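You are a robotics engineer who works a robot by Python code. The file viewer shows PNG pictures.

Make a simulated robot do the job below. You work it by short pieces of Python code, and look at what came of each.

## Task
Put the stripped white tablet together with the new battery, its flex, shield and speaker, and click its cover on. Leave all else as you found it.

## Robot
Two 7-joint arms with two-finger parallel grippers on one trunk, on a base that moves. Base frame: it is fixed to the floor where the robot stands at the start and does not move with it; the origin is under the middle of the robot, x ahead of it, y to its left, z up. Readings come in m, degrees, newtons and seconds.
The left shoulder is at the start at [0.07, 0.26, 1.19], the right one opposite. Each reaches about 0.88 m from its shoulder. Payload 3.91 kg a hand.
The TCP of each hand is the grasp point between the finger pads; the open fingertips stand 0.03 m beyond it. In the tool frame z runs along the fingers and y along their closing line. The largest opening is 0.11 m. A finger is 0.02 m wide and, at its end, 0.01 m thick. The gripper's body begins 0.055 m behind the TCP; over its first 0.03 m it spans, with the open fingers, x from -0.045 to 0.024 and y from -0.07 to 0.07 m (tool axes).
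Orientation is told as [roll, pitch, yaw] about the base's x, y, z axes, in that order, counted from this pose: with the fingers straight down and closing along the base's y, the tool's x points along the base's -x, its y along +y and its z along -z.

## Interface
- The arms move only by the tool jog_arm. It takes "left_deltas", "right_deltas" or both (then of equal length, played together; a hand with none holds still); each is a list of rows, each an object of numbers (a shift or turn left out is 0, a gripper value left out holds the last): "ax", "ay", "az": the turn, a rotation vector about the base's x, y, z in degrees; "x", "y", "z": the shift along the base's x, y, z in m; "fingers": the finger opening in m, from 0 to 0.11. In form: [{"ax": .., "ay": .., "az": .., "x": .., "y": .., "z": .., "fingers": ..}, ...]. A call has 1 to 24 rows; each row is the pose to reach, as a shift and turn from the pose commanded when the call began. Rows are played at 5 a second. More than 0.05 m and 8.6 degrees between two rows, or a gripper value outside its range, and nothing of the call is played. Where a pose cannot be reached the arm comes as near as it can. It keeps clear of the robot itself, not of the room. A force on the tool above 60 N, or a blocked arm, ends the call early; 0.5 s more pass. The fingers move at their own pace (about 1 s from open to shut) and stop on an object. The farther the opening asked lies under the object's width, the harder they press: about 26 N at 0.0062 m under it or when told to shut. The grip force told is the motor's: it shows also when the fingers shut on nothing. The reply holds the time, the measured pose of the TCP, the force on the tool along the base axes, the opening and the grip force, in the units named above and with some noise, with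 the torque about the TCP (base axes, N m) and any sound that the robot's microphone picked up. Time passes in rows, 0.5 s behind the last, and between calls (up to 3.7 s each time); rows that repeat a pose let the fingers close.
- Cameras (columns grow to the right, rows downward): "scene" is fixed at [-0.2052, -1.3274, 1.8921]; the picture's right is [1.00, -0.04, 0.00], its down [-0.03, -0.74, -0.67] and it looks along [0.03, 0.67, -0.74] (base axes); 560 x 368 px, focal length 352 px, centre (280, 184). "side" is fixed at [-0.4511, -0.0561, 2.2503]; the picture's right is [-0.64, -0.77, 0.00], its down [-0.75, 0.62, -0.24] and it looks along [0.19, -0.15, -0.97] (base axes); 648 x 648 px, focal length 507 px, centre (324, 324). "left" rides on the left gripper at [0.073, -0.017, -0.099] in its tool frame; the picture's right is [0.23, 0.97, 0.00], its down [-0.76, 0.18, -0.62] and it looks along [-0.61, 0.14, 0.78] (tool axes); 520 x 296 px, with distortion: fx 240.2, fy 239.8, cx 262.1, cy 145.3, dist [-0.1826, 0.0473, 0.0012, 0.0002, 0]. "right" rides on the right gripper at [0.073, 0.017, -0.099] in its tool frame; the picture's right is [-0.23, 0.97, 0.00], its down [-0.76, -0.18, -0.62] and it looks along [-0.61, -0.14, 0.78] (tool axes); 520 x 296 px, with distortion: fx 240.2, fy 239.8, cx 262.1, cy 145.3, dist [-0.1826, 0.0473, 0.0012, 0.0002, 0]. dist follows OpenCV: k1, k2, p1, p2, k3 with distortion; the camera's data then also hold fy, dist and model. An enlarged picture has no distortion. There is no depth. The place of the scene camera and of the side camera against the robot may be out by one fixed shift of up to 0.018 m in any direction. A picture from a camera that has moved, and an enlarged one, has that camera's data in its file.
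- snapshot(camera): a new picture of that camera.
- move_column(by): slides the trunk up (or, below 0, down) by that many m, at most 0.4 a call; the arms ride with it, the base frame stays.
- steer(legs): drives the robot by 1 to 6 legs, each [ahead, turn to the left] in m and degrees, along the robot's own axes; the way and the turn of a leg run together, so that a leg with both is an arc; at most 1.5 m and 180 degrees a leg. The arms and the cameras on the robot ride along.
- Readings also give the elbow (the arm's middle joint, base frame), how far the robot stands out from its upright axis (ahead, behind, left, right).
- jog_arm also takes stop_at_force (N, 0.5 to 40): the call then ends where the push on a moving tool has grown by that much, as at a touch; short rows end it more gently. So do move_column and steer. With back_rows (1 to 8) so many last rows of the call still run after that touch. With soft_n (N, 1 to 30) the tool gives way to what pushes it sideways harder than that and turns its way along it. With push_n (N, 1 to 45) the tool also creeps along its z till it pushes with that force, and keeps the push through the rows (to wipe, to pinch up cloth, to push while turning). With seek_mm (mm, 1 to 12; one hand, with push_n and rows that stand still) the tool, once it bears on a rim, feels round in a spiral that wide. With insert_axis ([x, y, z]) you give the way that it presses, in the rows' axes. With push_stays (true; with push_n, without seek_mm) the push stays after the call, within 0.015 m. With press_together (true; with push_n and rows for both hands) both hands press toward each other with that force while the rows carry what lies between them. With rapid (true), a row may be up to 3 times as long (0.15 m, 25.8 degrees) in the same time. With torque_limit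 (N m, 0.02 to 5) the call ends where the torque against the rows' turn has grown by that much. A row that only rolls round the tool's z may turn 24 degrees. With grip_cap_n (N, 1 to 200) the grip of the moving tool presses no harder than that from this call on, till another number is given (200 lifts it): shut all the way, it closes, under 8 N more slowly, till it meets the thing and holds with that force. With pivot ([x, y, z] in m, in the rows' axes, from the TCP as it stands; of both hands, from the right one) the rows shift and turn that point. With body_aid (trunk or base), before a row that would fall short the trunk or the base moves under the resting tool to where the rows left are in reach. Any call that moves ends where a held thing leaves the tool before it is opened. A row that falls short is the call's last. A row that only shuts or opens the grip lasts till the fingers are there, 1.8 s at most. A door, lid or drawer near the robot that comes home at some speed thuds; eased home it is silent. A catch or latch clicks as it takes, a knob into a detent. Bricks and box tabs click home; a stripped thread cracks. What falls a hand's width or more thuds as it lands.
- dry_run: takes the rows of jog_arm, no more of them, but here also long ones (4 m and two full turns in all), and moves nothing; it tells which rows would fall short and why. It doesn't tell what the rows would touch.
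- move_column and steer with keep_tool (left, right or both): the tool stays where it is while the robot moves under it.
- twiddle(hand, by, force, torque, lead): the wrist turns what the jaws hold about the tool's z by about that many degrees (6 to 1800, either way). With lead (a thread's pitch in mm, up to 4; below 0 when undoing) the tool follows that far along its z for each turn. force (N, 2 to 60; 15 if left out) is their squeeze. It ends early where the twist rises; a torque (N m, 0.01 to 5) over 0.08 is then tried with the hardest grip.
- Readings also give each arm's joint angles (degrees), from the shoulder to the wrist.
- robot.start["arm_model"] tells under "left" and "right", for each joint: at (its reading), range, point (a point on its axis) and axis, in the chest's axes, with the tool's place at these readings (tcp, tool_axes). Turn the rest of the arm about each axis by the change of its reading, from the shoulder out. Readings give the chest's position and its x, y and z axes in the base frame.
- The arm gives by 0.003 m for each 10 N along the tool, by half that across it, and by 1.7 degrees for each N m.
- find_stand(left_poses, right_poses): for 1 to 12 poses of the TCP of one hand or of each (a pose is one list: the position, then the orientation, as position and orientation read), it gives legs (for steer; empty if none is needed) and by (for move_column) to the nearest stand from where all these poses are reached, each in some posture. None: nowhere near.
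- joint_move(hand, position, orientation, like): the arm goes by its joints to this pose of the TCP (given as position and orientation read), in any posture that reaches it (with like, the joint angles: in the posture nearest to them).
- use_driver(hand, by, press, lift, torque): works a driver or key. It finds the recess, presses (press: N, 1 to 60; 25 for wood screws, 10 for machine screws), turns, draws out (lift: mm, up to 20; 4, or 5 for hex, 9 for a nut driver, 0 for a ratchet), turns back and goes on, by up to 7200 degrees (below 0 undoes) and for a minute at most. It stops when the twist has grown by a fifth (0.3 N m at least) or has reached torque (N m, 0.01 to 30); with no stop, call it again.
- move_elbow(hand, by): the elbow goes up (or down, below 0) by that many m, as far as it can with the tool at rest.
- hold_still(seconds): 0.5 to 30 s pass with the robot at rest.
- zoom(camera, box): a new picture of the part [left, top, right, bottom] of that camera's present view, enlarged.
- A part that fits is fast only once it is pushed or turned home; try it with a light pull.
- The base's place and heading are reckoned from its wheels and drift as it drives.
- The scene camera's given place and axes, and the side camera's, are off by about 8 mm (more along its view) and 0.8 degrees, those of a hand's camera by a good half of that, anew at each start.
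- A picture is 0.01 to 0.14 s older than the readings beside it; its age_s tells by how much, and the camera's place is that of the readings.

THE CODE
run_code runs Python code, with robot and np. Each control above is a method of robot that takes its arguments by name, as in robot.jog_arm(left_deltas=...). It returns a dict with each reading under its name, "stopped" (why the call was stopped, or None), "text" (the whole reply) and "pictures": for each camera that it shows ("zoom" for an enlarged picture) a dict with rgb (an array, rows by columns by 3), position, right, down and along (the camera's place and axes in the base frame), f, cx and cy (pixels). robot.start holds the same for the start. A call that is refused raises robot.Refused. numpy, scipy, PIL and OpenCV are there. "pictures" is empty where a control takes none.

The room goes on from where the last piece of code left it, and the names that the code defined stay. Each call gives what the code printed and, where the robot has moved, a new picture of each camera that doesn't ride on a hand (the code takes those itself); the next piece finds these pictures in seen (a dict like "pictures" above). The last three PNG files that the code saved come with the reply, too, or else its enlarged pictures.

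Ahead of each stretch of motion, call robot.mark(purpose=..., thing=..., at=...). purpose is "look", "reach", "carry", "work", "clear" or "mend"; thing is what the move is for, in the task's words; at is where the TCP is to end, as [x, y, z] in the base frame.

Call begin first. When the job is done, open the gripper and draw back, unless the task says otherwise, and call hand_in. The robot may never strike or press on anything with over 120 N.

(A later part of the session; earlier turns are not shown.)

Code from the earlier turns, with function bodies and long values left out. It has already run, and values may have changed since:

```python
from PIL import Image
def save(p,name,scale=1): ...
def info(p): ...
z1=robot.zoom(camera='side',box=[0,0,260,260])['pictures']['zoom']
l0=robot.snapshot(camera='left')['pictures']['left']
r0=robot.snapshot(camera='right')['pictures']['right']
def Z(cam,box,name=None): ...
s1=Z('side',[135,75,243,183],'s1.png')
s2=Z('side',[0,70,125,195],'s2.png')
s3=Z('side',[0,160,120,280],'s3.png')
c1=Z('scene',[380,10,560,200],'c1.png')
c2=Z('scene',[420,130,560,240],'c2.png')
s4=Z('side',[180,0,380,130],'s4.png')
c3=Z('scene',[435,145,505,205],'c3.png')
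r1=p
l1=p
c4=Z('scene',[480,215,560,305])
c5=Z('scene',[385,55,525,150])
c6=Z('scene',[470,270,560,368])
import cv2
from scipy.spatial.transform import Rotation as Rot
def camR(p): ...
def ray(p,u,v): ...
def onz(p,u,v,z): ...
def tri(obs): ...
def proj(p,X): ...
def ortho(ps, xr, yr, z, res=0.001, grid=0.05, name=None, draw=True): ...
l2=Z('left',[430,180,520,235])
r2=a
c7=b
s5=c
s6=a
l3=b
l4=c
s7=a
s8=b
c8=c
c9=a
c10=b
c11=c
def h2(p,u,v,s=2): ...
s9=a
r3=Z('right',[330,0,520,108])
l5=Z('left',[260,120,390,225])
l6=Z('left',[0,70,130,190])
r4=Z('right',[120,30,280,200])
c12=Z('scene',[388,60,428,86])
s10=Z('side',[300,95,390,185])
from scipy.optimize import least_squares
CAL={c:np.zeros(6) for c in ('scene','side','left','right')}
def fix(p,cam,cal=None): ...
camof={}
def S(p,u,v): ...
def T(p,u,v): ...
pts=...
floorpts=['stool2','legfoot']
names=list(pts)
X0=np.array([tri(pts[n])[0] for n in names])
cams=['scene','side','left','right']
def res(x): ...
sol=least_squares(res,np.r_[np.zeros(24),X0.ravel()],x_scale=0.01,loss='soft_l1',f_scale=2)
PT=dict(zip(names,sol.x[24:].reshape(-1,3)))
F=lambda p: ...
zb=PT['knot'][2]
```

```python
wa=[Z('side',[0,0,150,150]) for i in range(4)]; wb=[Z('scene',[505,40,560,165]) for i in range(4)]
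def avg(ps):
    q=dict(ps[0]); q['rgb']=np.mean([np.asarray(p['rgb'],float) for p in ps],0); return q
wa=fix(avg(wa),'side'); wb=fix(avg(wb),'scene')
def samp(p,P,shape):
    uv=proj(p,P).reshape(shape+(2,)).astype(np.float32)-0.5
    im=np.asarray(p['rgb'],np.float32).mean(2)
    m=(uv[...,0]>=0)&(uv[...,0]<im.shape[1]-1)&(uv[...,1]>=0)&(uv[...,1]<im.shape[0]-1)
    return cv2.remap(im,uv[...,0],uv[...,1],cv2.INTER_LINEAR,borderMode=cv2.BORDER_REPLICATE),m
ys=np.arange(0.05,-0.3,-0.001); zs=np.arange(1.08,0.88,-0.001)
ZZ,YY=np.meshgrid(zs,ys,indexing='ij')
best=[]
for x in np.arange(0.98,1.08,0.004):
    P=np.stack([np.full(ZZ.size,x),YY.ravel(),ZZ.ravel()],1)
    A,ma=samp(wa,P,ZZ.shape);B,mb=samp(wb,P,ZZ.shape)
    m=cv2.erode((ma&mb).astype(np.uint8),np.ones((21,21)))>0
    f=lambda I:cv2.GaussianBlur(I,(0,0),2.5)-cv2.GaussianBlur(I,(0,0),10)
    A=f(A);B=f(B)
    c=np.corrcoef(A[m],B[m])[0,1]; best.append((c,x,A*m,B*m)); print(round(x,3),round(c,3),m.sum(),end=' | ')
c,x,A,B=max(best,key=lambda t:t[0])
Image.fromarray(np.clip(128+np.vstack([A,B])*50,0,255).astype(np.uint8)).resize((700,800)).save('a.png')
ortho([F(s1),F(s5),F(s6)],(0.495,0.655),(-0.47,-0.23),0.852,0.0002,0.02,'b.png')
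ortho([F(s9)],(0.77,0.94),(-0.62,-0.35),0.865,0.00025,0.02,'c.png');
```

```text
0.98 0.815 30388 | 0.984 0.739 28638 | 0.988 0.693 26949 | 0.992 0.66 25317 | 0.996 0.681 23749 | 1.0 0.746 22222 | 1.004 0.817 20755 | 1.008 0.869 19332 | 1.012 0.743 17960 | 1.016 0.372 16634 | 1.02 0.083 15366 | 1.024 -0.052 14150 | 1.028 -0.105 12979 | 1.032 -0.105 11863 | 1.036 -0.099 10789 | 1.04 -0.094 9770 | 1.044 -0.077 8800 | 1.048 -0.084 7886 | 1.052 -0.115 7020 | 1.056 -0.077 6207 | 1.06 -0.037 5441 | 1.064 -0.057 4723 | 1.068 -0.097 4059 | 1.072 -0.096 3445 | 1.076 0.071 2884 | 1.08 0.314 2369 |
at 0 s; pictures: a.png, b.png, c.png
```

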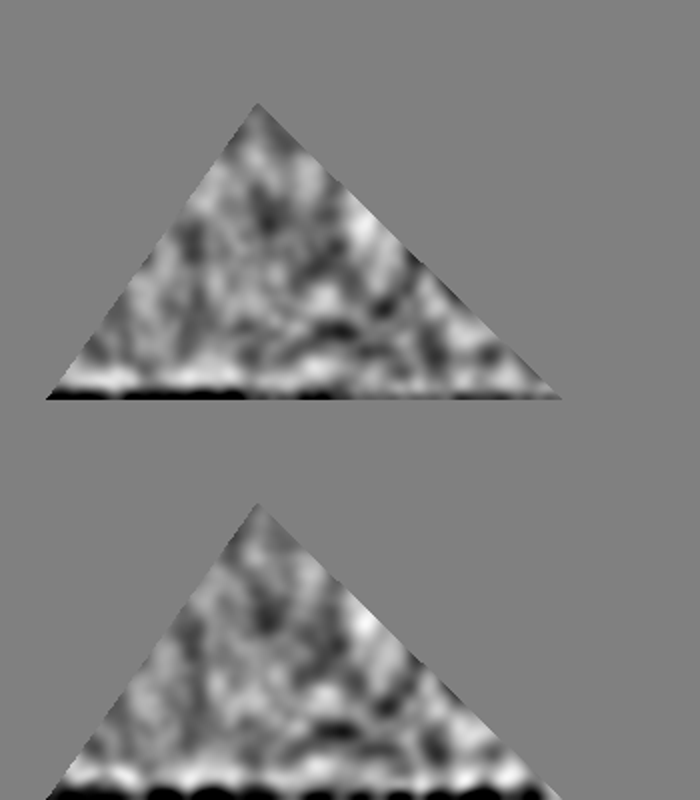

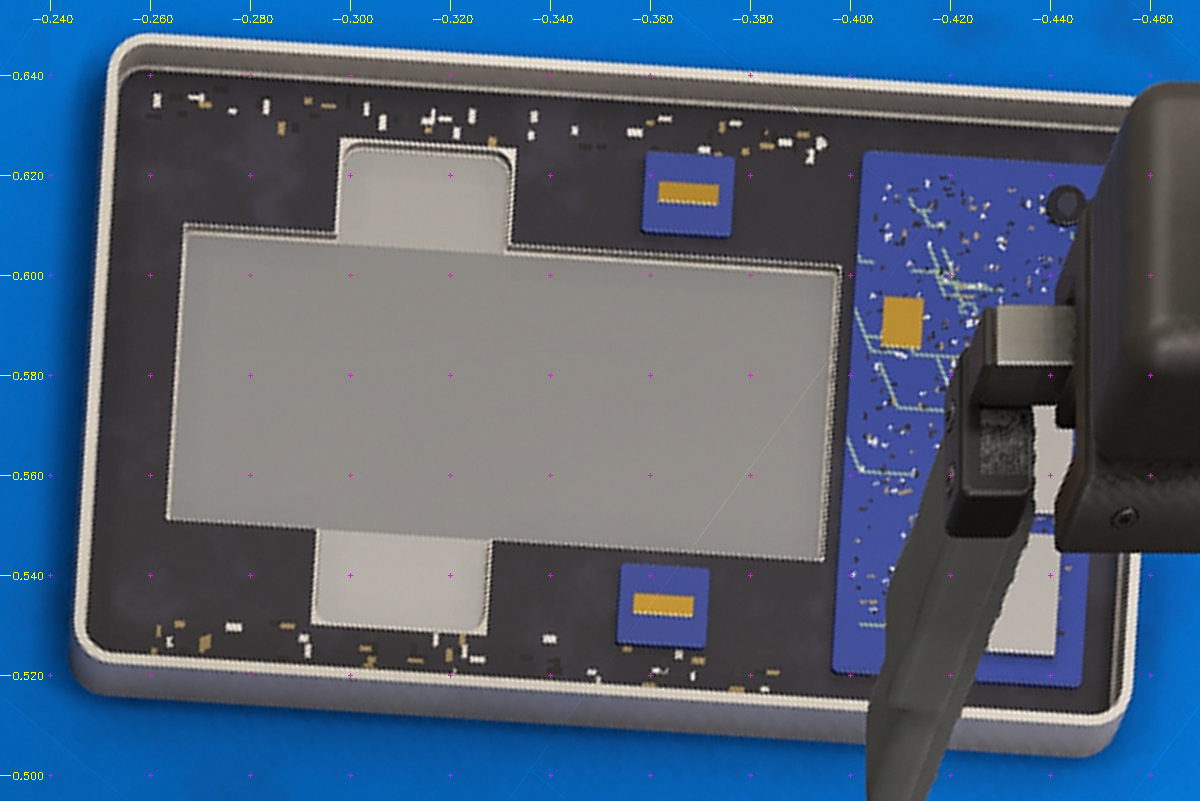

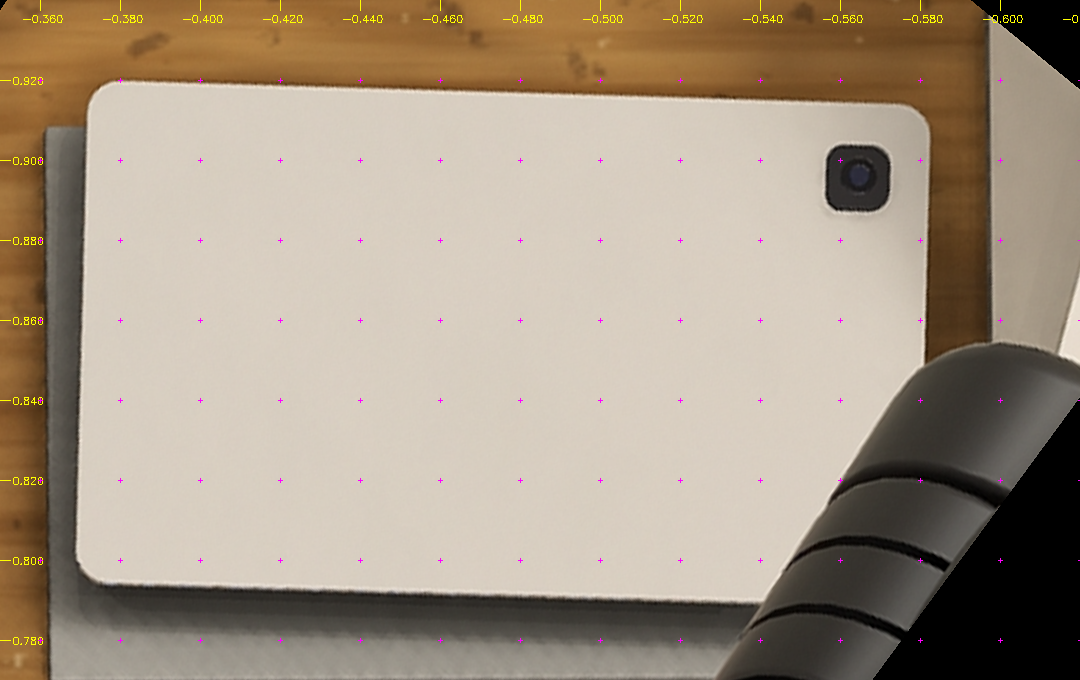

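```python
tcp=np.array(robot.start['right_position'])
print('housing corner side',onz(F(s5),738/1.5,458/1.5,tcp[2]+0.055)-tcp)
print('housing corner scene',onz(F(c3),366/2,279/2,tcp[2]+0.055)-tcp,onz(F(c3),527/2,274/2,tcp[2]+0.055)-tcp)
print('tip scene',[onz(F(c3),u/2,v/2,tcp[2]-0.03)-tcp for u,v in [(318,510),(378,510),(178,219),(238,217)]])
print('tip side',[onz(F(s5),u/1.5,v/1.5,tcp[2]-0.03)-tcp for u,v in [(745,781),(786,758)]])
print('tip hand',[onz(F(r3),u/2,v/2,tcp[2]-0.03)-tcp for u,v in [(109,460),(140,450),(185,452)]],[onz(F(r1),u/2,v/2,tcp[2]-0.03)-tcp for u,v in [(492,28),(492,155)]],[onz(F(r4),u/2,v/2,tcp[2]-0.03)-tcp for u,v in [(470,315),(510,387),(430,322)]])
print('glass corner',tri([S(F(s7),636,770),T(F(c8),181,370)]),tri([S(F(s7),945,540),T(F(c8),301,530)]))
print('cover corner',tri([S(F(s9),345,734),T(F(c11),706,120)]),tri([S(F(s9),113,445),T(F(c11),1048,119)]))
print('rim corner',tri([S(F(s5),901,553),T(F(c7),190,525),T(F(r2),266,57)]))
ortho([F(s2),F(s7)],(0.85,1.02),(-0.12,0.12),0.85,0.00025,0.02,'a.png')
ortho([F(s8)],(0.50,0.64),(0.08,0.22),0.848,0.0002,0.02,'b.png')
o1=ortho([F(l2),F(l4),F(l3)],(0.49,0.60),(0.35,0.53),0.851,0.0002,0.02,'c.png')
```

```text
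housing corner side [-0.0201  0.0571  0.055 ]
housing corner scene [-0.0204 -0.0549  0.055 ] [ 0.0246 -0.0545  0.055 ]
tip scene [array([-0.0071, -0.0645, -0.03  ]), array([ 0.0102, -0.0651, -0.03  ]), array([-0.0071,  0.0565, -0.03  ]), array([ 0.0116,  0.0567, -0.03  ])]
tip side [array([-0.0074,  0.0676, -0.03  ]), array([-0.0082,  0.0601, -0.03  ])]
tip hand [array([-0.0081,  0.0584, -0.03  ]), array([-0.0086,  0.0624, -0.03  ]), array([-0.0069,  0.0681, -0.03  ])] [array([-0.008 ,  0.0585, -0.03  ]), array([ 0.0112,  0.0587, -0.03  ])] [array([-0.0079, -0.0513, -0.03  ]), array([ 0.0107, -0.051 , -0.03  ]), array([-0.0082, -0.0598, -0.03  ])]
glass corner (array([ 0.8709, -0.0012,  0.8575]), [0.0018, 0.0018]) (array([ 0.8725, -0.0672,  0.8589]), [0.0001, 0.0001])
cover corner (array([ 0.7986, -0.3712,  0.8643]), [0.0004, 0.0004]) (array([ 0.9194, -0.3756,  0.865 ]), [0.0004, 0.0004])
rim corner (array([ 0.5083, -0.4514,  0.8573]), [0.0001, 0.0001, 0.0002])
at 0 s; pictures: a.png, b.png, c.png
```

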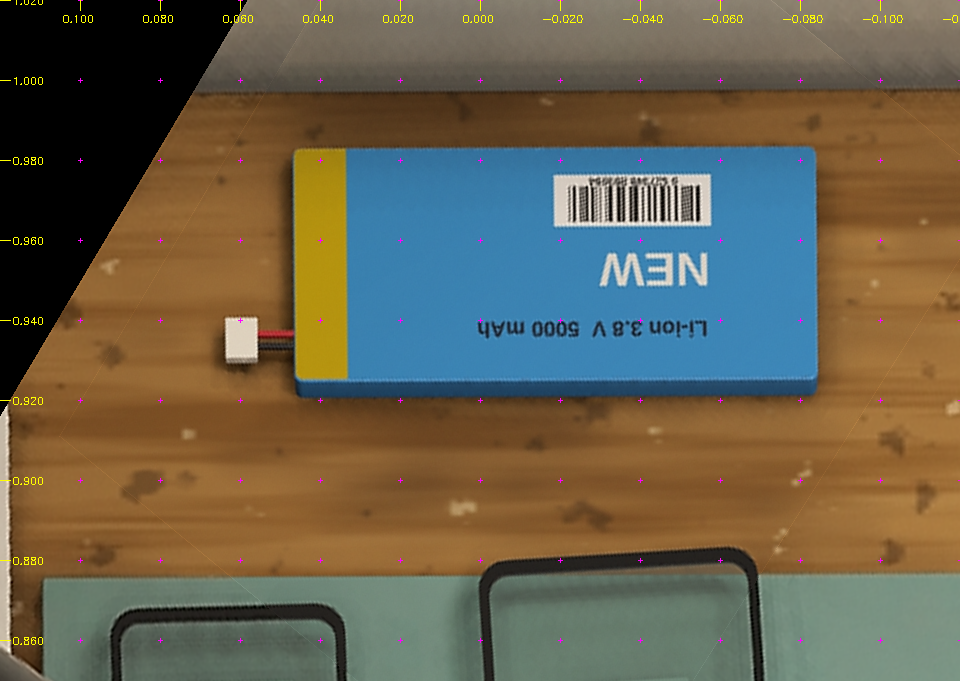

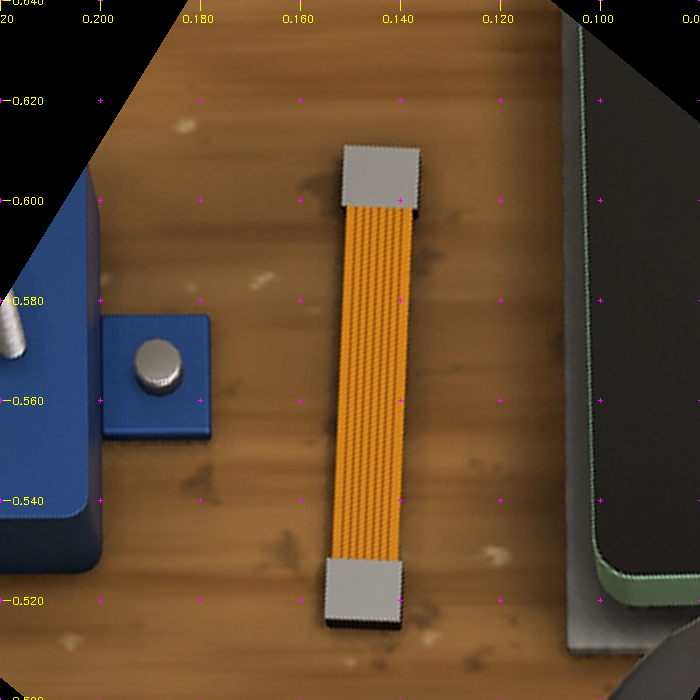

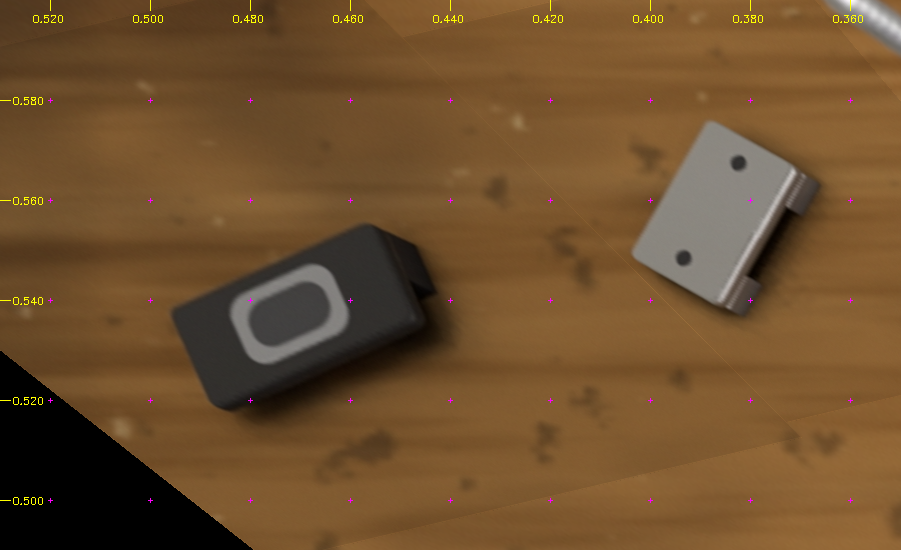

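```python
AM=robot.start['arm_model']
def fk(hand,q):
    m=AM[hand]; R=np.eye(3); t=np.zeros(3); ps=[]
    for a0,qi,p,ax in zip(m['at'],q,m['point'],m['axis']):
        p=np.array(p); ax=np.array(ax)/np.linalg.norm(ax)
        ps.append(R@p+t)
        Ri=Rot.from_rotvec(ax*np.radians(qi-a0)).as_matrix()
        t=R@(p-Ri@p)+t; R=R@Ri
    return R@np.array(m['tcp'])+t, R@np.array(m['tool_axes']).T, ps
R0=np.diag([-1.,1,-1])
def Rrpy(o): return Rot.from_euler('xyz',o,degrees=True).as_matrix()@R0
def ik(hand,pos,R,chest,q0,w=0.0005):
    rg=np.array(AM[hand]['range']); q0=np.clip(q0,rg[:,0]+1,rg[:,1]-1)
    def f(q):
        p,Rq,_=fk(hand,q)
        return np.r_[(p+chest-pos)*100,Rot.from_matrix(Rq@R.T).as_rotvec()*20,(q-q0)*w]
    s=least_squares(f,q0,bounds=(rg[:,0],rg[:,1]))
    return s.x,np.linalg.norm(s.fun[:3])*10,np.linalg.norm(s.fun[3:6])/20*57.3
chest=np.array([0.25,-0.36,1.19])
q=np.array(AM['left']['at'])
for nm,p,yaw in [('mid',(0.8,-0.2,0.99),45),('bat',(0.94,-0.033,0.877),90),('mid',(0.75,-0.2,0.95),180),('bay',(0.577,-0.315,0.88),266.5),('flex',(0.563,0.145,0.877),180),('flexp',(0.574,-0.365,0.884),176.5),('shield',(0.557,0.387,0.877),240),('shieldp',(0.59,-0.41,0.884),266.5),('spk',(0.537,0.4725,0.877),204),('spkp',(0.58,-0.262,0.884),266.5),('cov',(0.925,-0.362,0.89),135),('covp',(0.645,-0.24,0.885),133)]:
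    q,e,ea=ik('left',np.array(p),Rrpy([0,0,yaw]),chest,q); print(nm,np.round(q),round(e,1),round(ea,1),fk('left',q)[2][3]+chest)
q=np.array(AM['right']['at'])
for nm,p,yaw in [('cov',(0.785,-0.585,0.89),45),('covp',(0.505,-0.46,0.885),43)]:
    q,e,ea=ik('right',np.array(p),Rrpy([0,0,yaw]),chest,q); print(nm,np.round(q),round(e,1),round(ea,1),fk('right',q)[2][3]+chest)
print(robot.find_stand(left_poses=[[0.94,-0.033,0.877,0,0,90],[0.577,-0.315,0.88,0,0,-93.5],[0.537,0.4725,0.877,0,0,-156],[0.925,-0.362,0.89,0,0,135]],right_poses=[[0.785,-0.585,0.89,0,0,45],[0.505,-0.46,0.885,0,0,43]])['text'])
a=Z('side',[180,0,290,75]); save(a,'a.png',1.5); s11=a
for uv in [(958,323),(722,530)]:
    o,d=ray(F(c10),uv[0]/2,uv[1]/2); print([o+d*(y-o[1])/d[1] for y in (0.12,0.14)])
```

```text
mid [ 122.   12. -135.   98.  -49.   27. -142.] 0.0 0.0 [ 0.6482 -0.0428  1.3718]
bat [  98.   13. -147.   47.  -49.   41. -135.] 0.0 0.0 [ 0.6922 -0.0315  1.2188]
mid [ 113.   19. -121.  108.  -61.   13.   -3.] 0.0 0.0 [ 0.6638 -0.0014  1.3172]
bay [ 103.   -3. -116.  129.  -62.   -6.  124.] 0.0 0.0 [ 0.6901 -0.1447  1.2603]
flex [ 106.   86. -119.  126.  -79.   -6.  -51.] 0.0 0.0 [0.3755 0.2759 1.1906]
flexp [  93.   -6. -102.  121.  -78.   -4.   33.] 0.0 0.0 [ 0.6927 -0.1699  1.201 ]
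shield [  92.   90. -103.   71.  -80.    4.  -48.] 0.0 0.0 [0.3524 0.2786 1.1841]
shieldp [ 89. -10. -97. 110. -84.  -4. 117.] 0.0 0.0 [ 0.6861 -0.1986  1.1775]
spk [ 112.   79. -147.   43.  -67.   28.  -98.] 0.0 0.0 [0.4126 0.2684 1.1995]
spkp [ 105.    5. -119.  135.  -60.   -8.  121.] 0.0 0.0 [ 0.6906 -0.0949  1.2712]
cov [  93.  -22. -147.   26.  -55.   50.  -70.] 5.9 2.2 [ 0.6646 -0.2582  1.1811]
covp [ 113.    6. -133.  126.  -44.   -2.  -28.] 0.0 0.0 [ 0.676  -0.0792  1.3197]
cov [-66. 147.  44. 110. -44.   7. 118.] 36.1 9.7 [ 0.6296 -0.8076  1.3039]
covp [-66. 147.  46. 144. -35.  -3. 145.] 91.2 22.3 [ 0.6296 -0.807   1.3048]
legs: None
by: None
[array([0.9553, 0.12  , 1.1126]), array([0.9714, 0.14  , 1.1018])]
[array([0.8488, 0.12  , 0.9263]), array([0.8634, 0.14  , 0.913 ])]
at 0 s; pictures: scene, side, a.png
```

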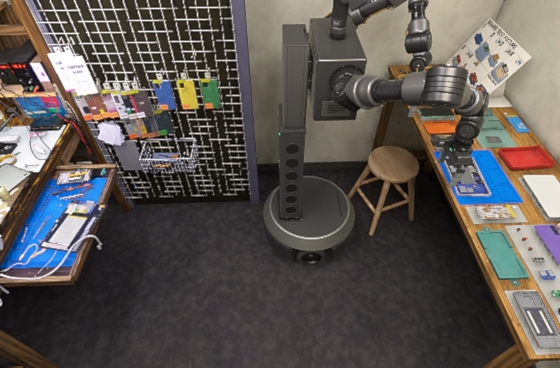

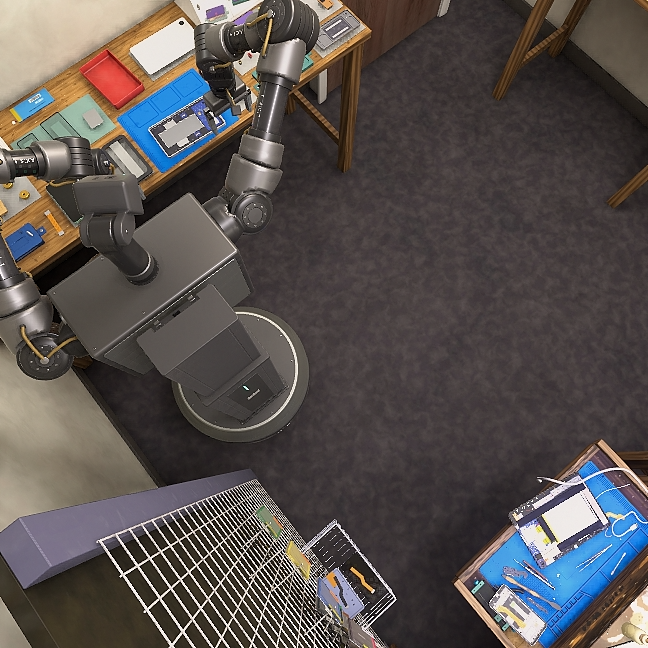

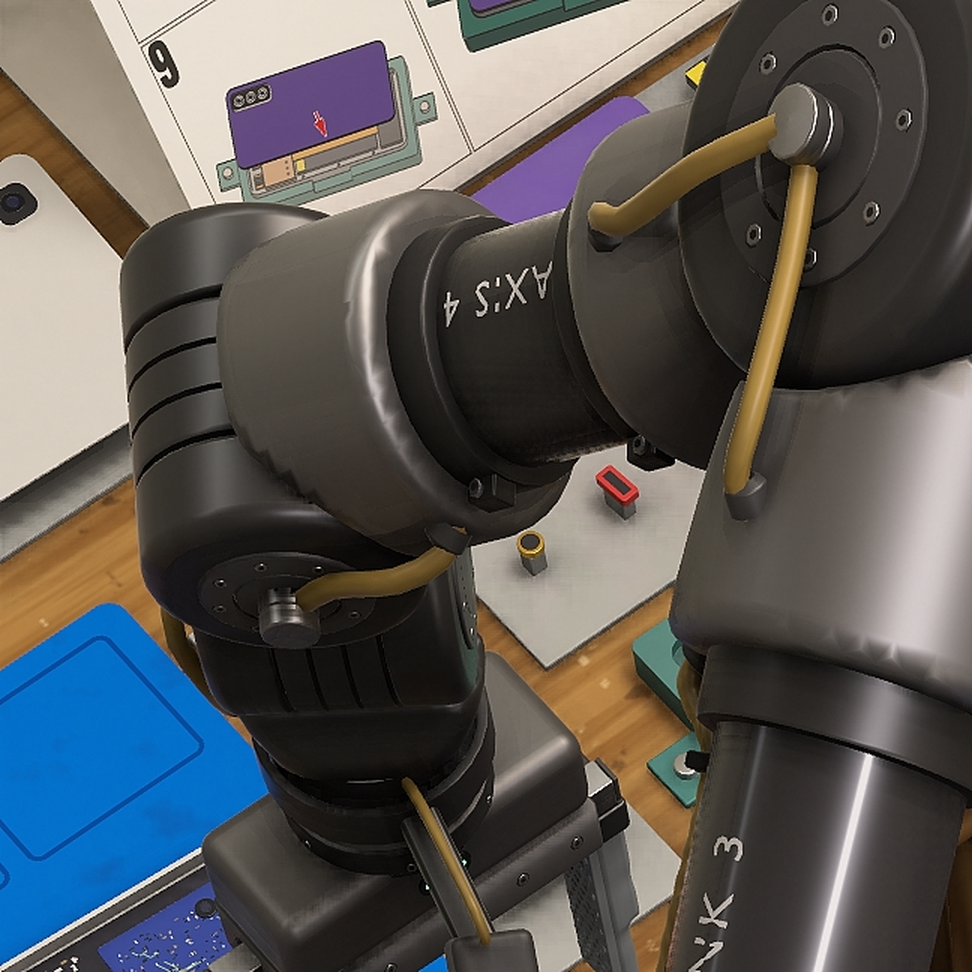

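```python
def row(d,rv,f=None):
    r=dict(x=float(d[0]),y=float(d[1]),z=float(d[2]),ax=float(rv[0]),ay=float(rv[1]),az=float(rv[2]))
    if f is not None: r['fingers']=float(f)
    return r
def best_ik(hand,pos,R,chest,n=14,seed=0):
    rg=np.array(AM[hand]['range']); rs=np.random.RandomState(seed); out=[]
    mid=rg.mean(1); half=(rg[:,1]-rg[:,0])/2
    for i in range(n):
        q0=rg[:,0]+rs.rand(7)*2*half
        def f(q):
            p,Rq,_=fk(hand,q)
            mg=np.minimum(q-rg[:,0],rg[:,1]-q)
            return np.r_[(p+chest-pos)*1000,Rot.from_matrix(Rq@R.T).as_rotvec()*200,0.3*np.exp(-mg/10)]
        s=least_squares(f,q0,bounds=(rg[:,0],rg[:,1]),max_nfev=60)
        if np.linalg.norm(s.fun[:6])<0.5:
            mg=np.minimum(s.x-rg[:,0],rg[:,1]-s.x).min()
            if not any(np.abs(s.x-o[1]).max()<25 for o in out): out.append((round(mg),np.round(s.x)))
    return sorted(out,key=lambda t:-t[0])
L0=np.array(robot.start['left_position']); Rp0=np.array(robot.start['right_position'])
def test(stand,hand,seq,dz=0):
    p0=(L0 if hand=='left' else Rp0)+np.array([stand[0],stand[1],dz])
    rows=[row(np.array(p)-p0,[0,0,yaw]) for p,yaw in seq]
    return robot.dry_run(**{hand+'_deltas':rows})['text']
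seqL=[((0.8,-0.2,0.99),45),((0.94,-0.033,0.95),90),((0.94,-0.033,0.877),90),((0.9,-0.05,0.95),90),((0.75,-0.2,0.95),180),((0.577,-0.315,0.93),266.5),((0.577,-0.315,0.88),266.5),((0.577,-0.315,0.93),266.5),((0.563,0.145,0.93),180),((0.563,0.145,0.877),180),((0.563,0.145,0.93),180),((0.574,-0.365,0.884),176.5),((0.557,0.387,0.93),240),((0.537,0.4725,0.877),204)]
print(test((0.25,-0.36),'left',seqL))
for nm,h,p,yaw in [('cov','right',(0.785,-0.585,0.89),45),('covp','right',(0.505,-0.46,0.885),43),('cov','left',(0.925,-0.362,0.89),135)]:
    print(nm,h,best_ik(h,np.array(p),Rrpy([0,0,yaw]),chest,n=10))
```

```text
left hand would fall short: row 9, 10, 11, 12, 13, 14 (row 9: joint 3, 4 at its end (1 is at the shoulder); short by 0.339 m and 64.0 degrees; another posture of the arm reaches the last pose; with body_aid the robot looks for a place from which the rows are in reach)
cov right []
covp right []
cov left [(5, array([  73.,  -18.,   -6.,   16.,  -46.,  -90., -160.])), (2, array([  61.,  -21.,  -12.,   39.,    4., -102.,  155.]))]
at 0 s; pictures: scene, side
```

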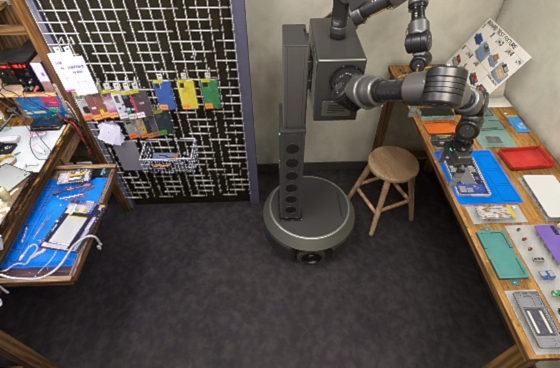

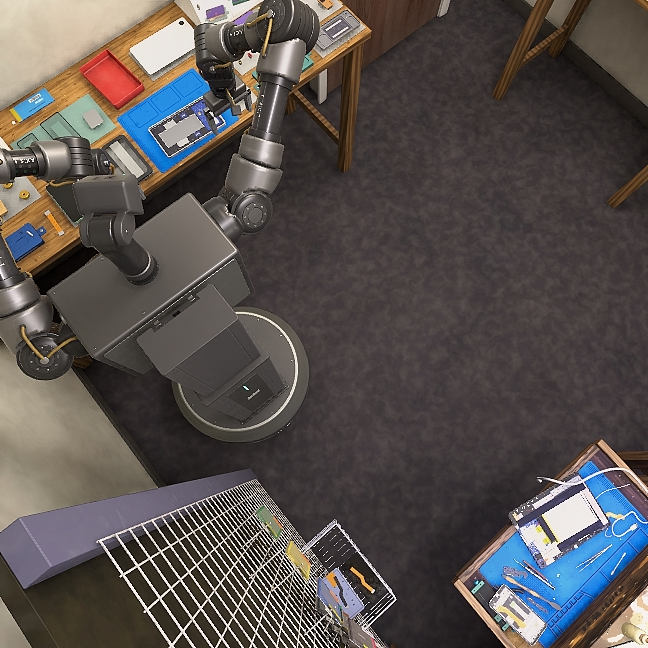

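```python
seqL=[((0.94,-0.033,0.95),90),((0.94,-0.033,0.877),90),((0.75,-0.2,0.95),180),((0.577,-0.315,0.88),266.5),((0.66,-0.2,0.93),240),((0.66,0.0,0.93),210),((0.563,0.145,0.877),180),((0.66,0.0,0.93),180),((0.66,-0.2,0.93),180),((0.574,-0.365,0.884),176.5)]
for st in [(0.25,-0.36),(0.23,-0.34)]:
    print(st,test(st,'left',seqL))
    print(st,test(st,'left',[((0.66,-0.2,0.93),90),((0.66,0.1,0.93),180),((0.557,0.387,0.877),240),((0.66,0.1,0.93),250),((0.66,-0.2,0.93),260),((0.59,-0.41,0.884),266.5),((0.66,-0.2,0.93),250),((0.66,0.1,0.93),230),((0.537,0.4725,0.877),204),((0.66,0.1,0.93),230),((0.66,-0.15,0.93),250),((0.58,-0.262,0.884),266.5)]))
for nm,h,p,yaw in [('cov','right',(0.785,-0.585,0.89),225),('covp','right',(0.505,-0.46,0.885),223),('cov','left',(0.925,-0.362,0.89),225),('covp','left',(0.645,-0.24,0.885),223)]:
    print(nm,h,best_ik(h,np.array(p),Rrpy([0,0,yaw]),chest,n=25))
```

```text
(0.25, -0.36) every row is in reach
(0.25, -0.36) every row is in reach
(0.23, -0.34) every row is in reach
(0.23, -0.34) every row is in reach
cov right [(13, array([  98.,   28., -112.,   98.,  -71.,    5.,  -66.]))]
covp right []
cov left [(5, array([ 71., -18.,  -5.,  19., -45., -92., -71.])), (3, array([  62.,  -20.,   -6.,   37.,  -18., -102.,  -96.]))]
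covp left [(15, array([  99.,   15., -112.,  125.,  -69.,   -4.,   60.]))]
at 0 s; pictures: scene, side
```

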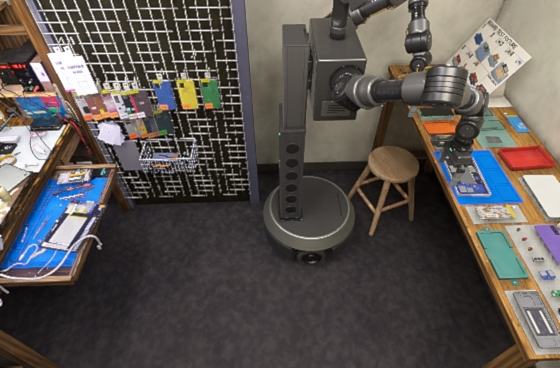

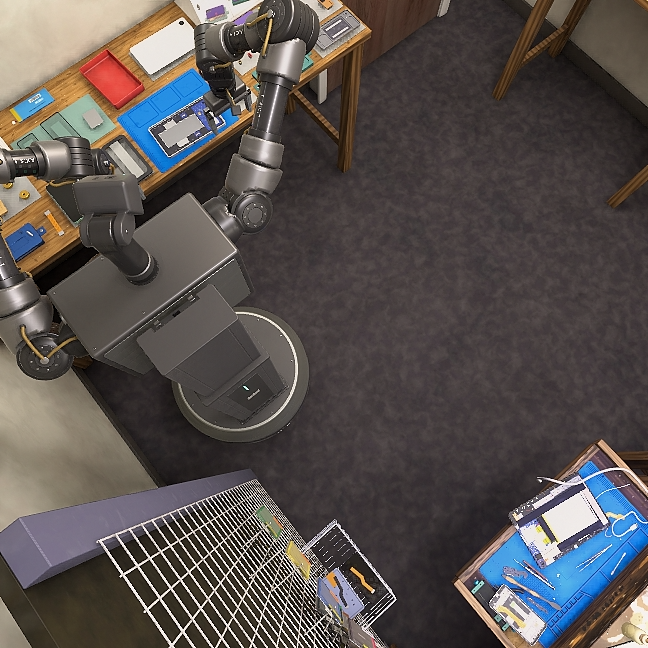

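```python
print(test((0.25,-0.38),'left',[((0.94,-0.033,0.877),90),((0.66,0.1,0.93),200),((0.537,0.4725,0.877),204),((0.66,0.1,0.93),230),((0.66,-0.15,0.93),250),((0.58,-0.262,0.884),266.5)]))
robot.mark(purpose='reach',thing='new battery',at=[0.635,-0.427,0.999])
r=robot.steer(legs=[[0,-90],[0.132,0],[0.3958,90]])
print(r['text'])
```

```text
every row is in reach
time_s: 9.7
left_position: [0.6172, -0.4259, 0.999]
left_orientation: [-0.1, 0.1, 1.3]
left_force: [0.0, -0.5, -0.9]
left_ft_torque: [0.02, 0.01, 0.01]
left_opening: 0.1099
left_grasp_force: 0.0
left_joint angles: [128.0, -11.7, -118.1, 111.0, -43.6, 23.0, -147.1]
left_elbow: [0.5943, -0.2245, 1.4028]
right_position: [0.6648, -0.8223, 0.9923]
right_orientation: [0.0, 0.0, 1.2]
right_force: [0.6, 0.0, -0.1]
right_ft_torque: [-0.05, -0.02, 0.03]
right_opening: 0.1102
right_grasp_force: 0.1
right_joint angles: [-34.5, 131.5, 16.8, 119.7, -52.1, 17.1, 144.5]
right_elbow: [0.4846, -0.9203, 1.3823]
trunk travel left (down, up): [-0.7, 0.24]
robot x, y, heading: [0.2347, -0.3876, 1.2]
stands out: [0.477, 0.284, 0.327, 0.622]
chest position: [0.232, -0.3889, 1.1893]
chest axes: [[0.9998, 0.0212, 0.0001], [-0.0212, 0.9998, 0.0004], [-0.0001, -0.0004, 1.0]]
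cut short: leg 3
at 10 s; pictures: scene, side
```

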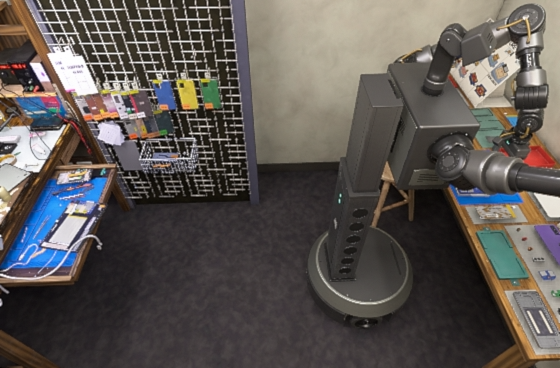

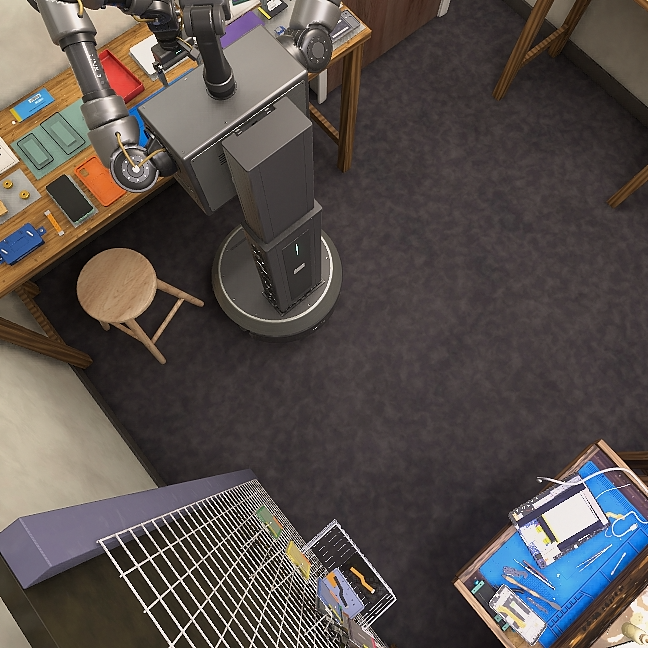

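```python
print(r['stopped'])
LAST=r
def HZ(cam,box,name=None,s=2):
    p=robot.zoom(camera=cam,box=box)['pictures']['zoom']; camof[id(p)]=cam; KEEP.append(p)
    if name: save(p,name,s)
    return p
def HS(cam,name=None,s=2):
    p=robot.snapshot(camera=cam)['pictures'][cam]; camof[id(p)]=cam; KEEP.append(p)
    if name: save(p,name,s)
    return p
KEEP=[]
la=HS('left','a.png'); ra=HS('right','b.png')
lb=HZ('left',[200,0,500,170],'c.png')
info(la); info(lb)
```

```text
None
{'position': [0.545, -0.4453, 1.0988], 'right': [-0.2477, 0.9688, -0.0005], 'down': [0.7575, 0.1941, 0.6232], 'along': [0.6039, 0.154, -0.7821], 'f': 240.2, 'cx': 262.1, 'cy': 145.3, 'fy': 239.8, 'dist': [-0.1826, 0.0473, 0.0012, 0.0002, 0.0], 'model': 'radial', 'age_s': 0.021, 'rgb': (296, 520, 3)}
{'position': [0.545, -0.4453, 1.0988], 'right': [-0.2477, 0.9688, -0.0005], 'down': [0.7575, 0.1941, 0.6232], 'along': [0.6039, 0.154, -0.7821], 'f': 343.2, 'cx': 101.9, 'cy': 253.6, 'age_s': 0.021, 'rgb': (295, 520, 3)}
at 10 s; pictures: a.png, b.png, c.png
```

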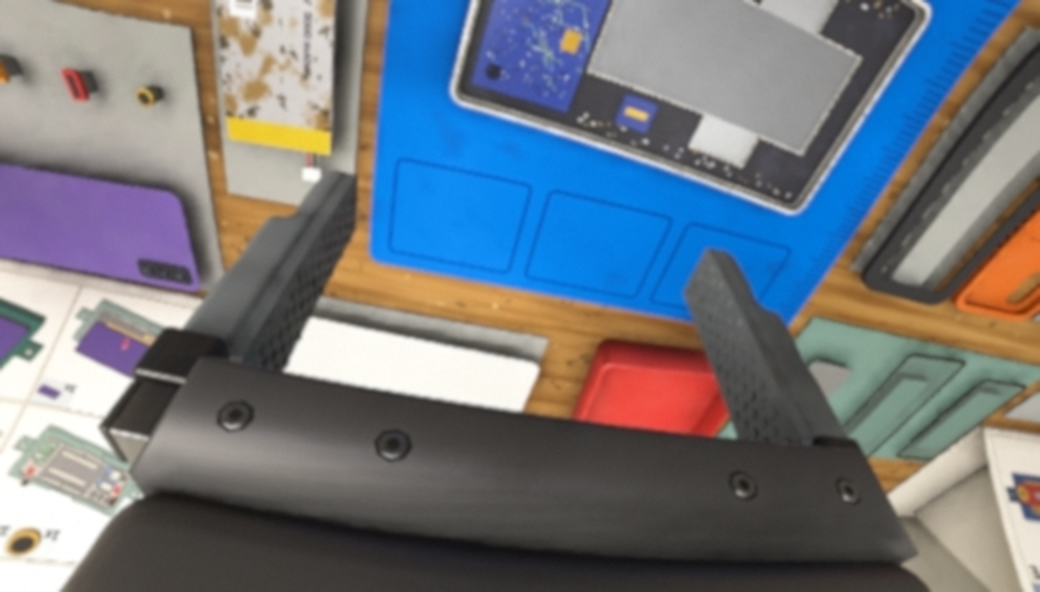

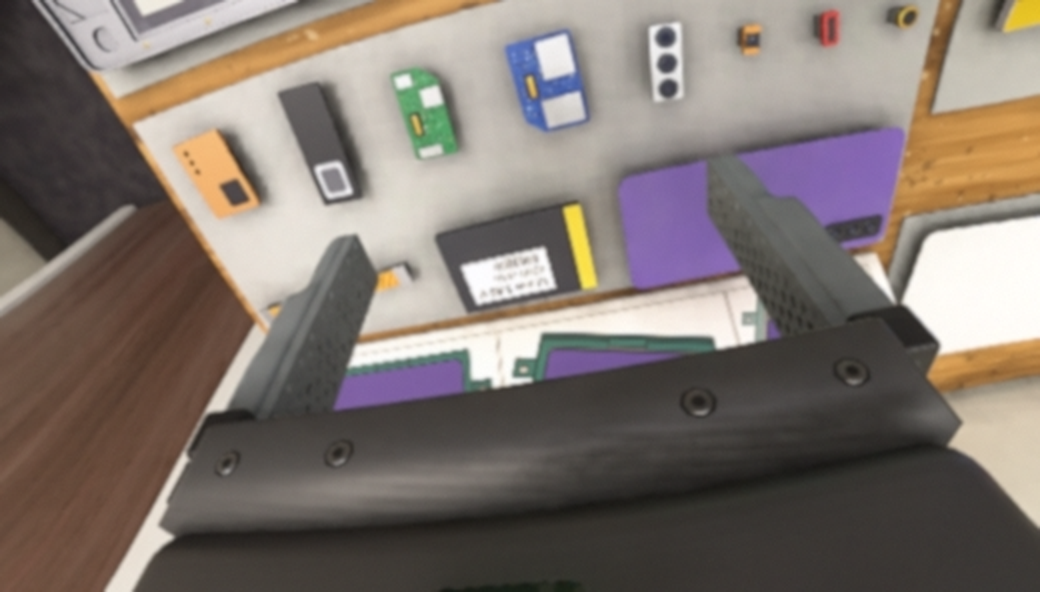

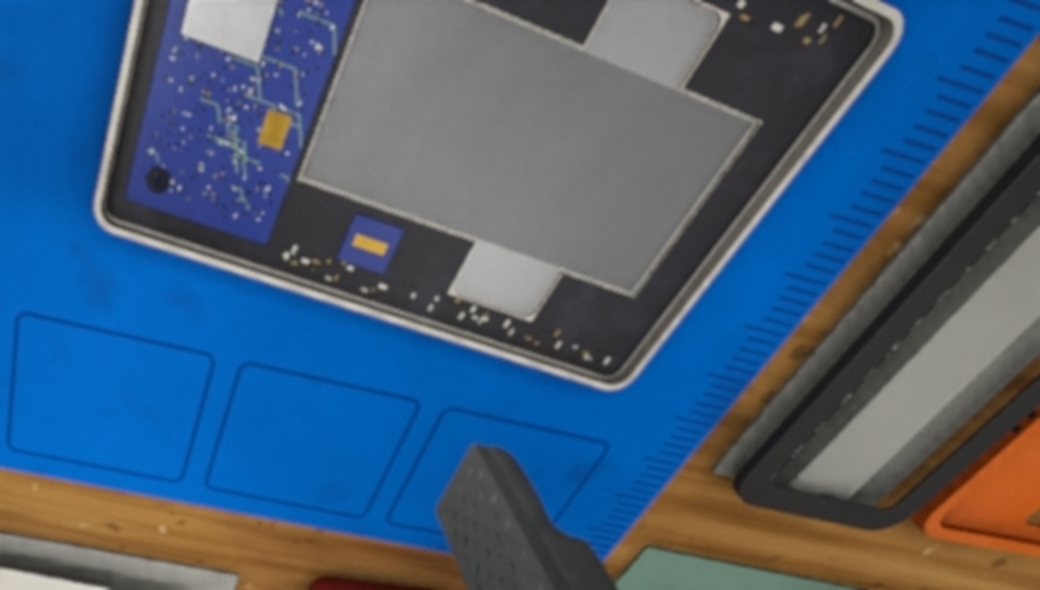

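```python
def mosaic(cam,k=4,rows=None,name=None,show=0.5):
    W,H=520,296; tw=int(W/k); th=int(H/k)
    f=240*k; x0,x1,y0,y1=-1.3,1.3,-0.70,0.55
    w=int((x1-x0)*f); h=int((y1-y0)*f); cx=-x0*f; cy=-y0*f
    acc=np.zeros((h,w,3),np.float32); wt=np.zeros((h,w),np.float32)
    us=np.linspace(0,W-tw,int(np.ceil(k*1.15))).astype(int); vs=np.linspace(0,235-th,int(np.ceil(k*0.95))).astype(int)
    for v in vs:
        for u in us:
            p=robot.zoom(camera=cam,box=[int(u),int(v),int(u+tw),int(v+th)])['pictures']['zoom']
            s=f/p['f']; im=np.asarray(p['rgb'],np.float32)
            M=np.array([[s,0,cx-s*p['cx']+0.5*s-0.5],[0,s,cy-s*p['cy']+0.5*s-0.5]])
            hh,ww=im.shape[:2]
            m=np.minimum.outer(np.minimum(np.arange(hh),np.arange(hh)[::-1]),np.minimum(np.arange(ww),np.arange(ww)[::-1])).astype(np.float32)
            m=np.clip(m-1,0,25)
            wi=cv2.warpAffine(m,M,(w,h)); acc+=cv2.warpAffine(im,M,(w,h),flags=cv2.INTER_CUBIC)*wi[...,None]; wt+=wi
    q={k_:p[k_] for k_ in ('position','right','down','along')}
    q.update(f=f,cx=cx,cy=cy,rgb=np.clip(acc/np.maximum(wt,1e-6)[...,None],0,255).astype(np.uint8),valid=wt>0.5,cam=cam,
             tcp=np.array(LAST[cam+'_position']),ori=np.array(LAST[cam+'_orientation']),opening=LAST[cam+'_opening'])
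    camof[id(q)]=cam; KEEP.append(q)
    if name: save(q,name,show*4/k)
    return q
import time; t=time.time()
mA=mosaic('left',4,name='a.png'); print(time.time()-t)
fl1=HZ('left',[145,75,205,115],'b.png'); fl2=HZ('left',[325,115,385,155],'c.png'); info(fl1);info(fl2)
```

```text
8.566925287246704
{'position': [0.545, -0.4453, 1.0988], 'right': [-0.2477, 0.9688, -0.0005], 'down': [0.7575, 0.1941, 0.6232], 'along': [0.6039, 0.154, -0.7821], 'f': 1600.8, 'cx': 868.8, 'cy': 500.6, 'age_s': 0.021, 'rgb': (295, 520, 3)}
{'position': [0.545, -0.4453, 1.0988], 'right': [-0.2477, 0.9688, -0.0005], 'down': [0.7575, 0.1941, 0.6232], 'along': [0.6039, 0.154, -0.7821], 'f': 1680.5, 'cx': -416.4, 'cy': 224.5, 'age_s': 0.021, 'rgb': (295, 520, 3)}
at 10 s; pictures: a.png, b.png, c.png
```

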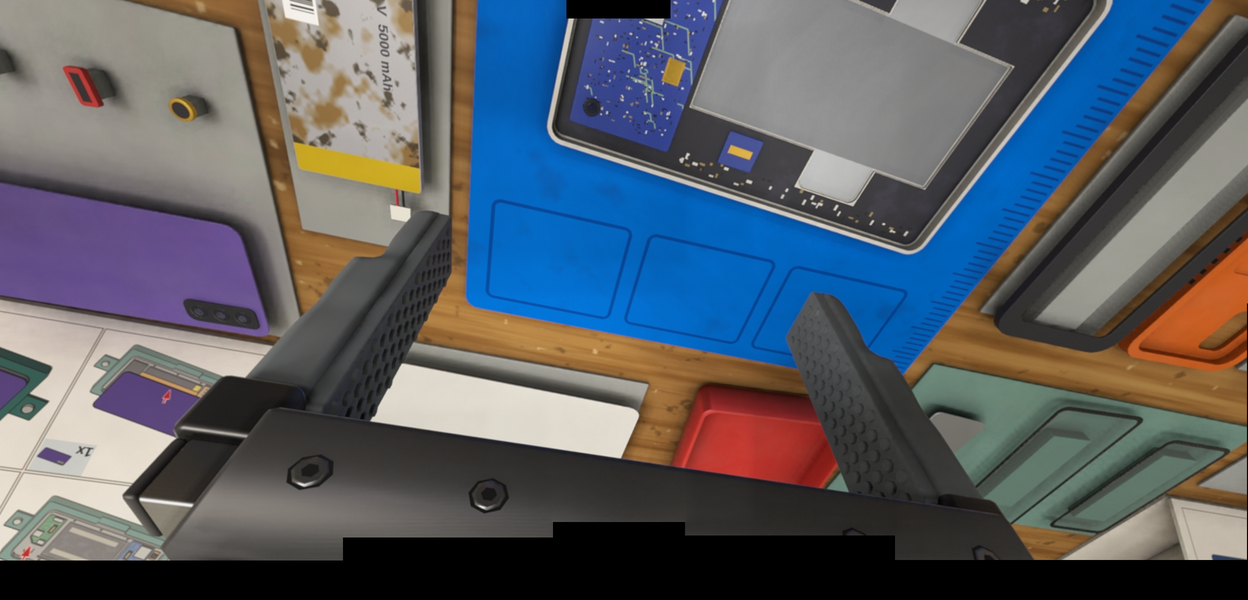

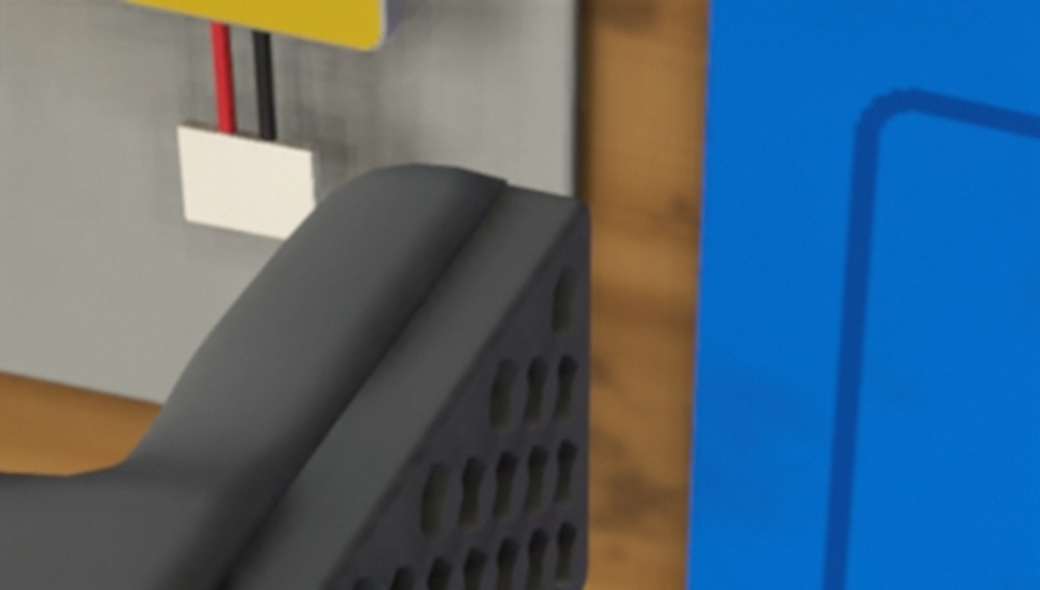

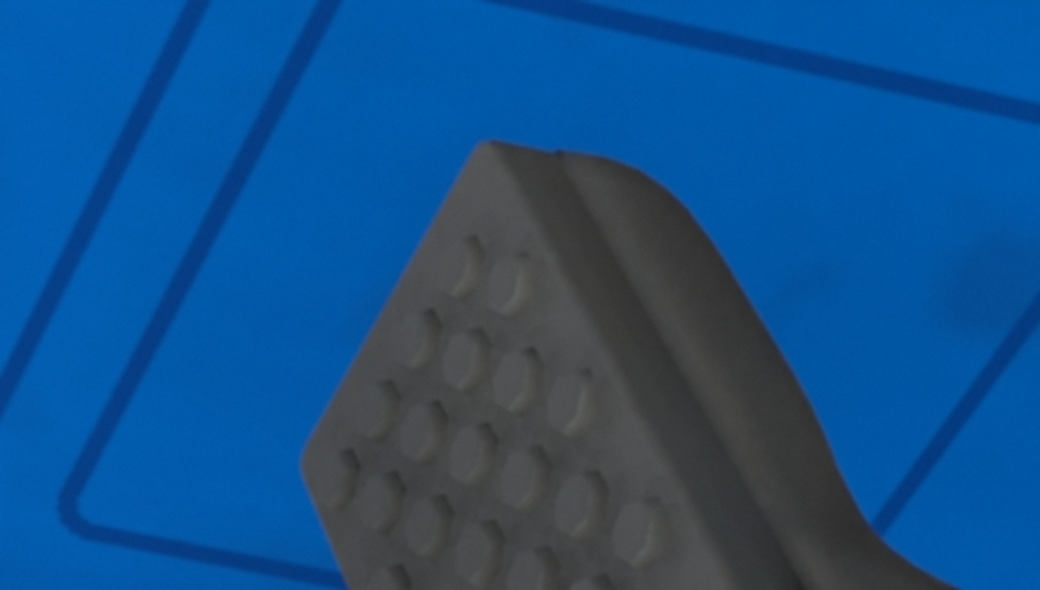

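```python
def toolpose(r,h): return np.array(r[h+'_position']),Rrpy(r[h+'_orientation'])
for h,pp,rr in [('left',l0,robot.start),('left',la,r),('right',r0,robot.start),('right',ra,r)]:
    p,R=toolpose(rr,h); print(h,R.T@(np.array(pp['position'])-p),(R.T@camR(pp)).T.ravel())
p,R=toolpose(r,'left')
def intool(pic,u,v,z,p,R):
    o,d=ray(pic,u,v); o=R.T@(o-p); d=R.T@d; return o+d*(z-o[2])/d[2]
for pic,uv in [(fl1,(590,197)),(fl1,(587,583)),(fl1,(507,182)),(fl2,(484,138)),(fl2,(298,462)),(fl2,(558,151))]:
    print(intool(pic,uv[0]/2,uv[1]/2,0.03,p,R), intool(fix(pic,'left'),uv[0]/2,uv[1]/2,0.03,p,R))
ortho([F(mA)],(0.495,0.655),(-0.47,-0.23),0.852,0.0002,0.02,'a.png');
```

```text
left [ 0.0726 -0.0153 -0.0997] [ 0.2261  0.9741  0.0003 -0.7617  0.177  -0.6232 -0.6071  0.1406  0.7821]
left [ 0.0728 -0.0179 -0.0996] [ 0.2257  0.9742 -0.0008 -0.7606  0.1758 -0.6248 -0.6086  0.1416  0.7808]
right [ 0.0734  0.0176 -0.0966] [-0.2265  0.974   0.0007 -0.7624 -0.1767 -0.6226 -0.6062 -0.1415  0.7825]
right [ 0.0725  0.0166 -0.0996] [-0.2271  0.9739  0.0004 -0.7609 -0.1772 -0.6242 -0.6079 -0.1422  0.7813]
[ 0.0039 -0.0527  0.03  ] [ 0.0057 -0.0538  0.03  ]
[-0.0159 -0.0527  0.03  ] [-0.0138 -0.0538  0.03  ]
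[ 0.0038 -0.0562  0.03  ] [ 0.0056 -0.0572  0.03  ]
[0.0032 0.0605 0.03  ] [0.0052 0.0575 0.03  ]
[-0.0164  0.0604  0.03  ] [-0.0141  0.0574  0.03  ]
[0.0033 0.0641 0.03  ] [0.0053 0.0611 0.03  ]
at 10 s; pictures: a.png
```

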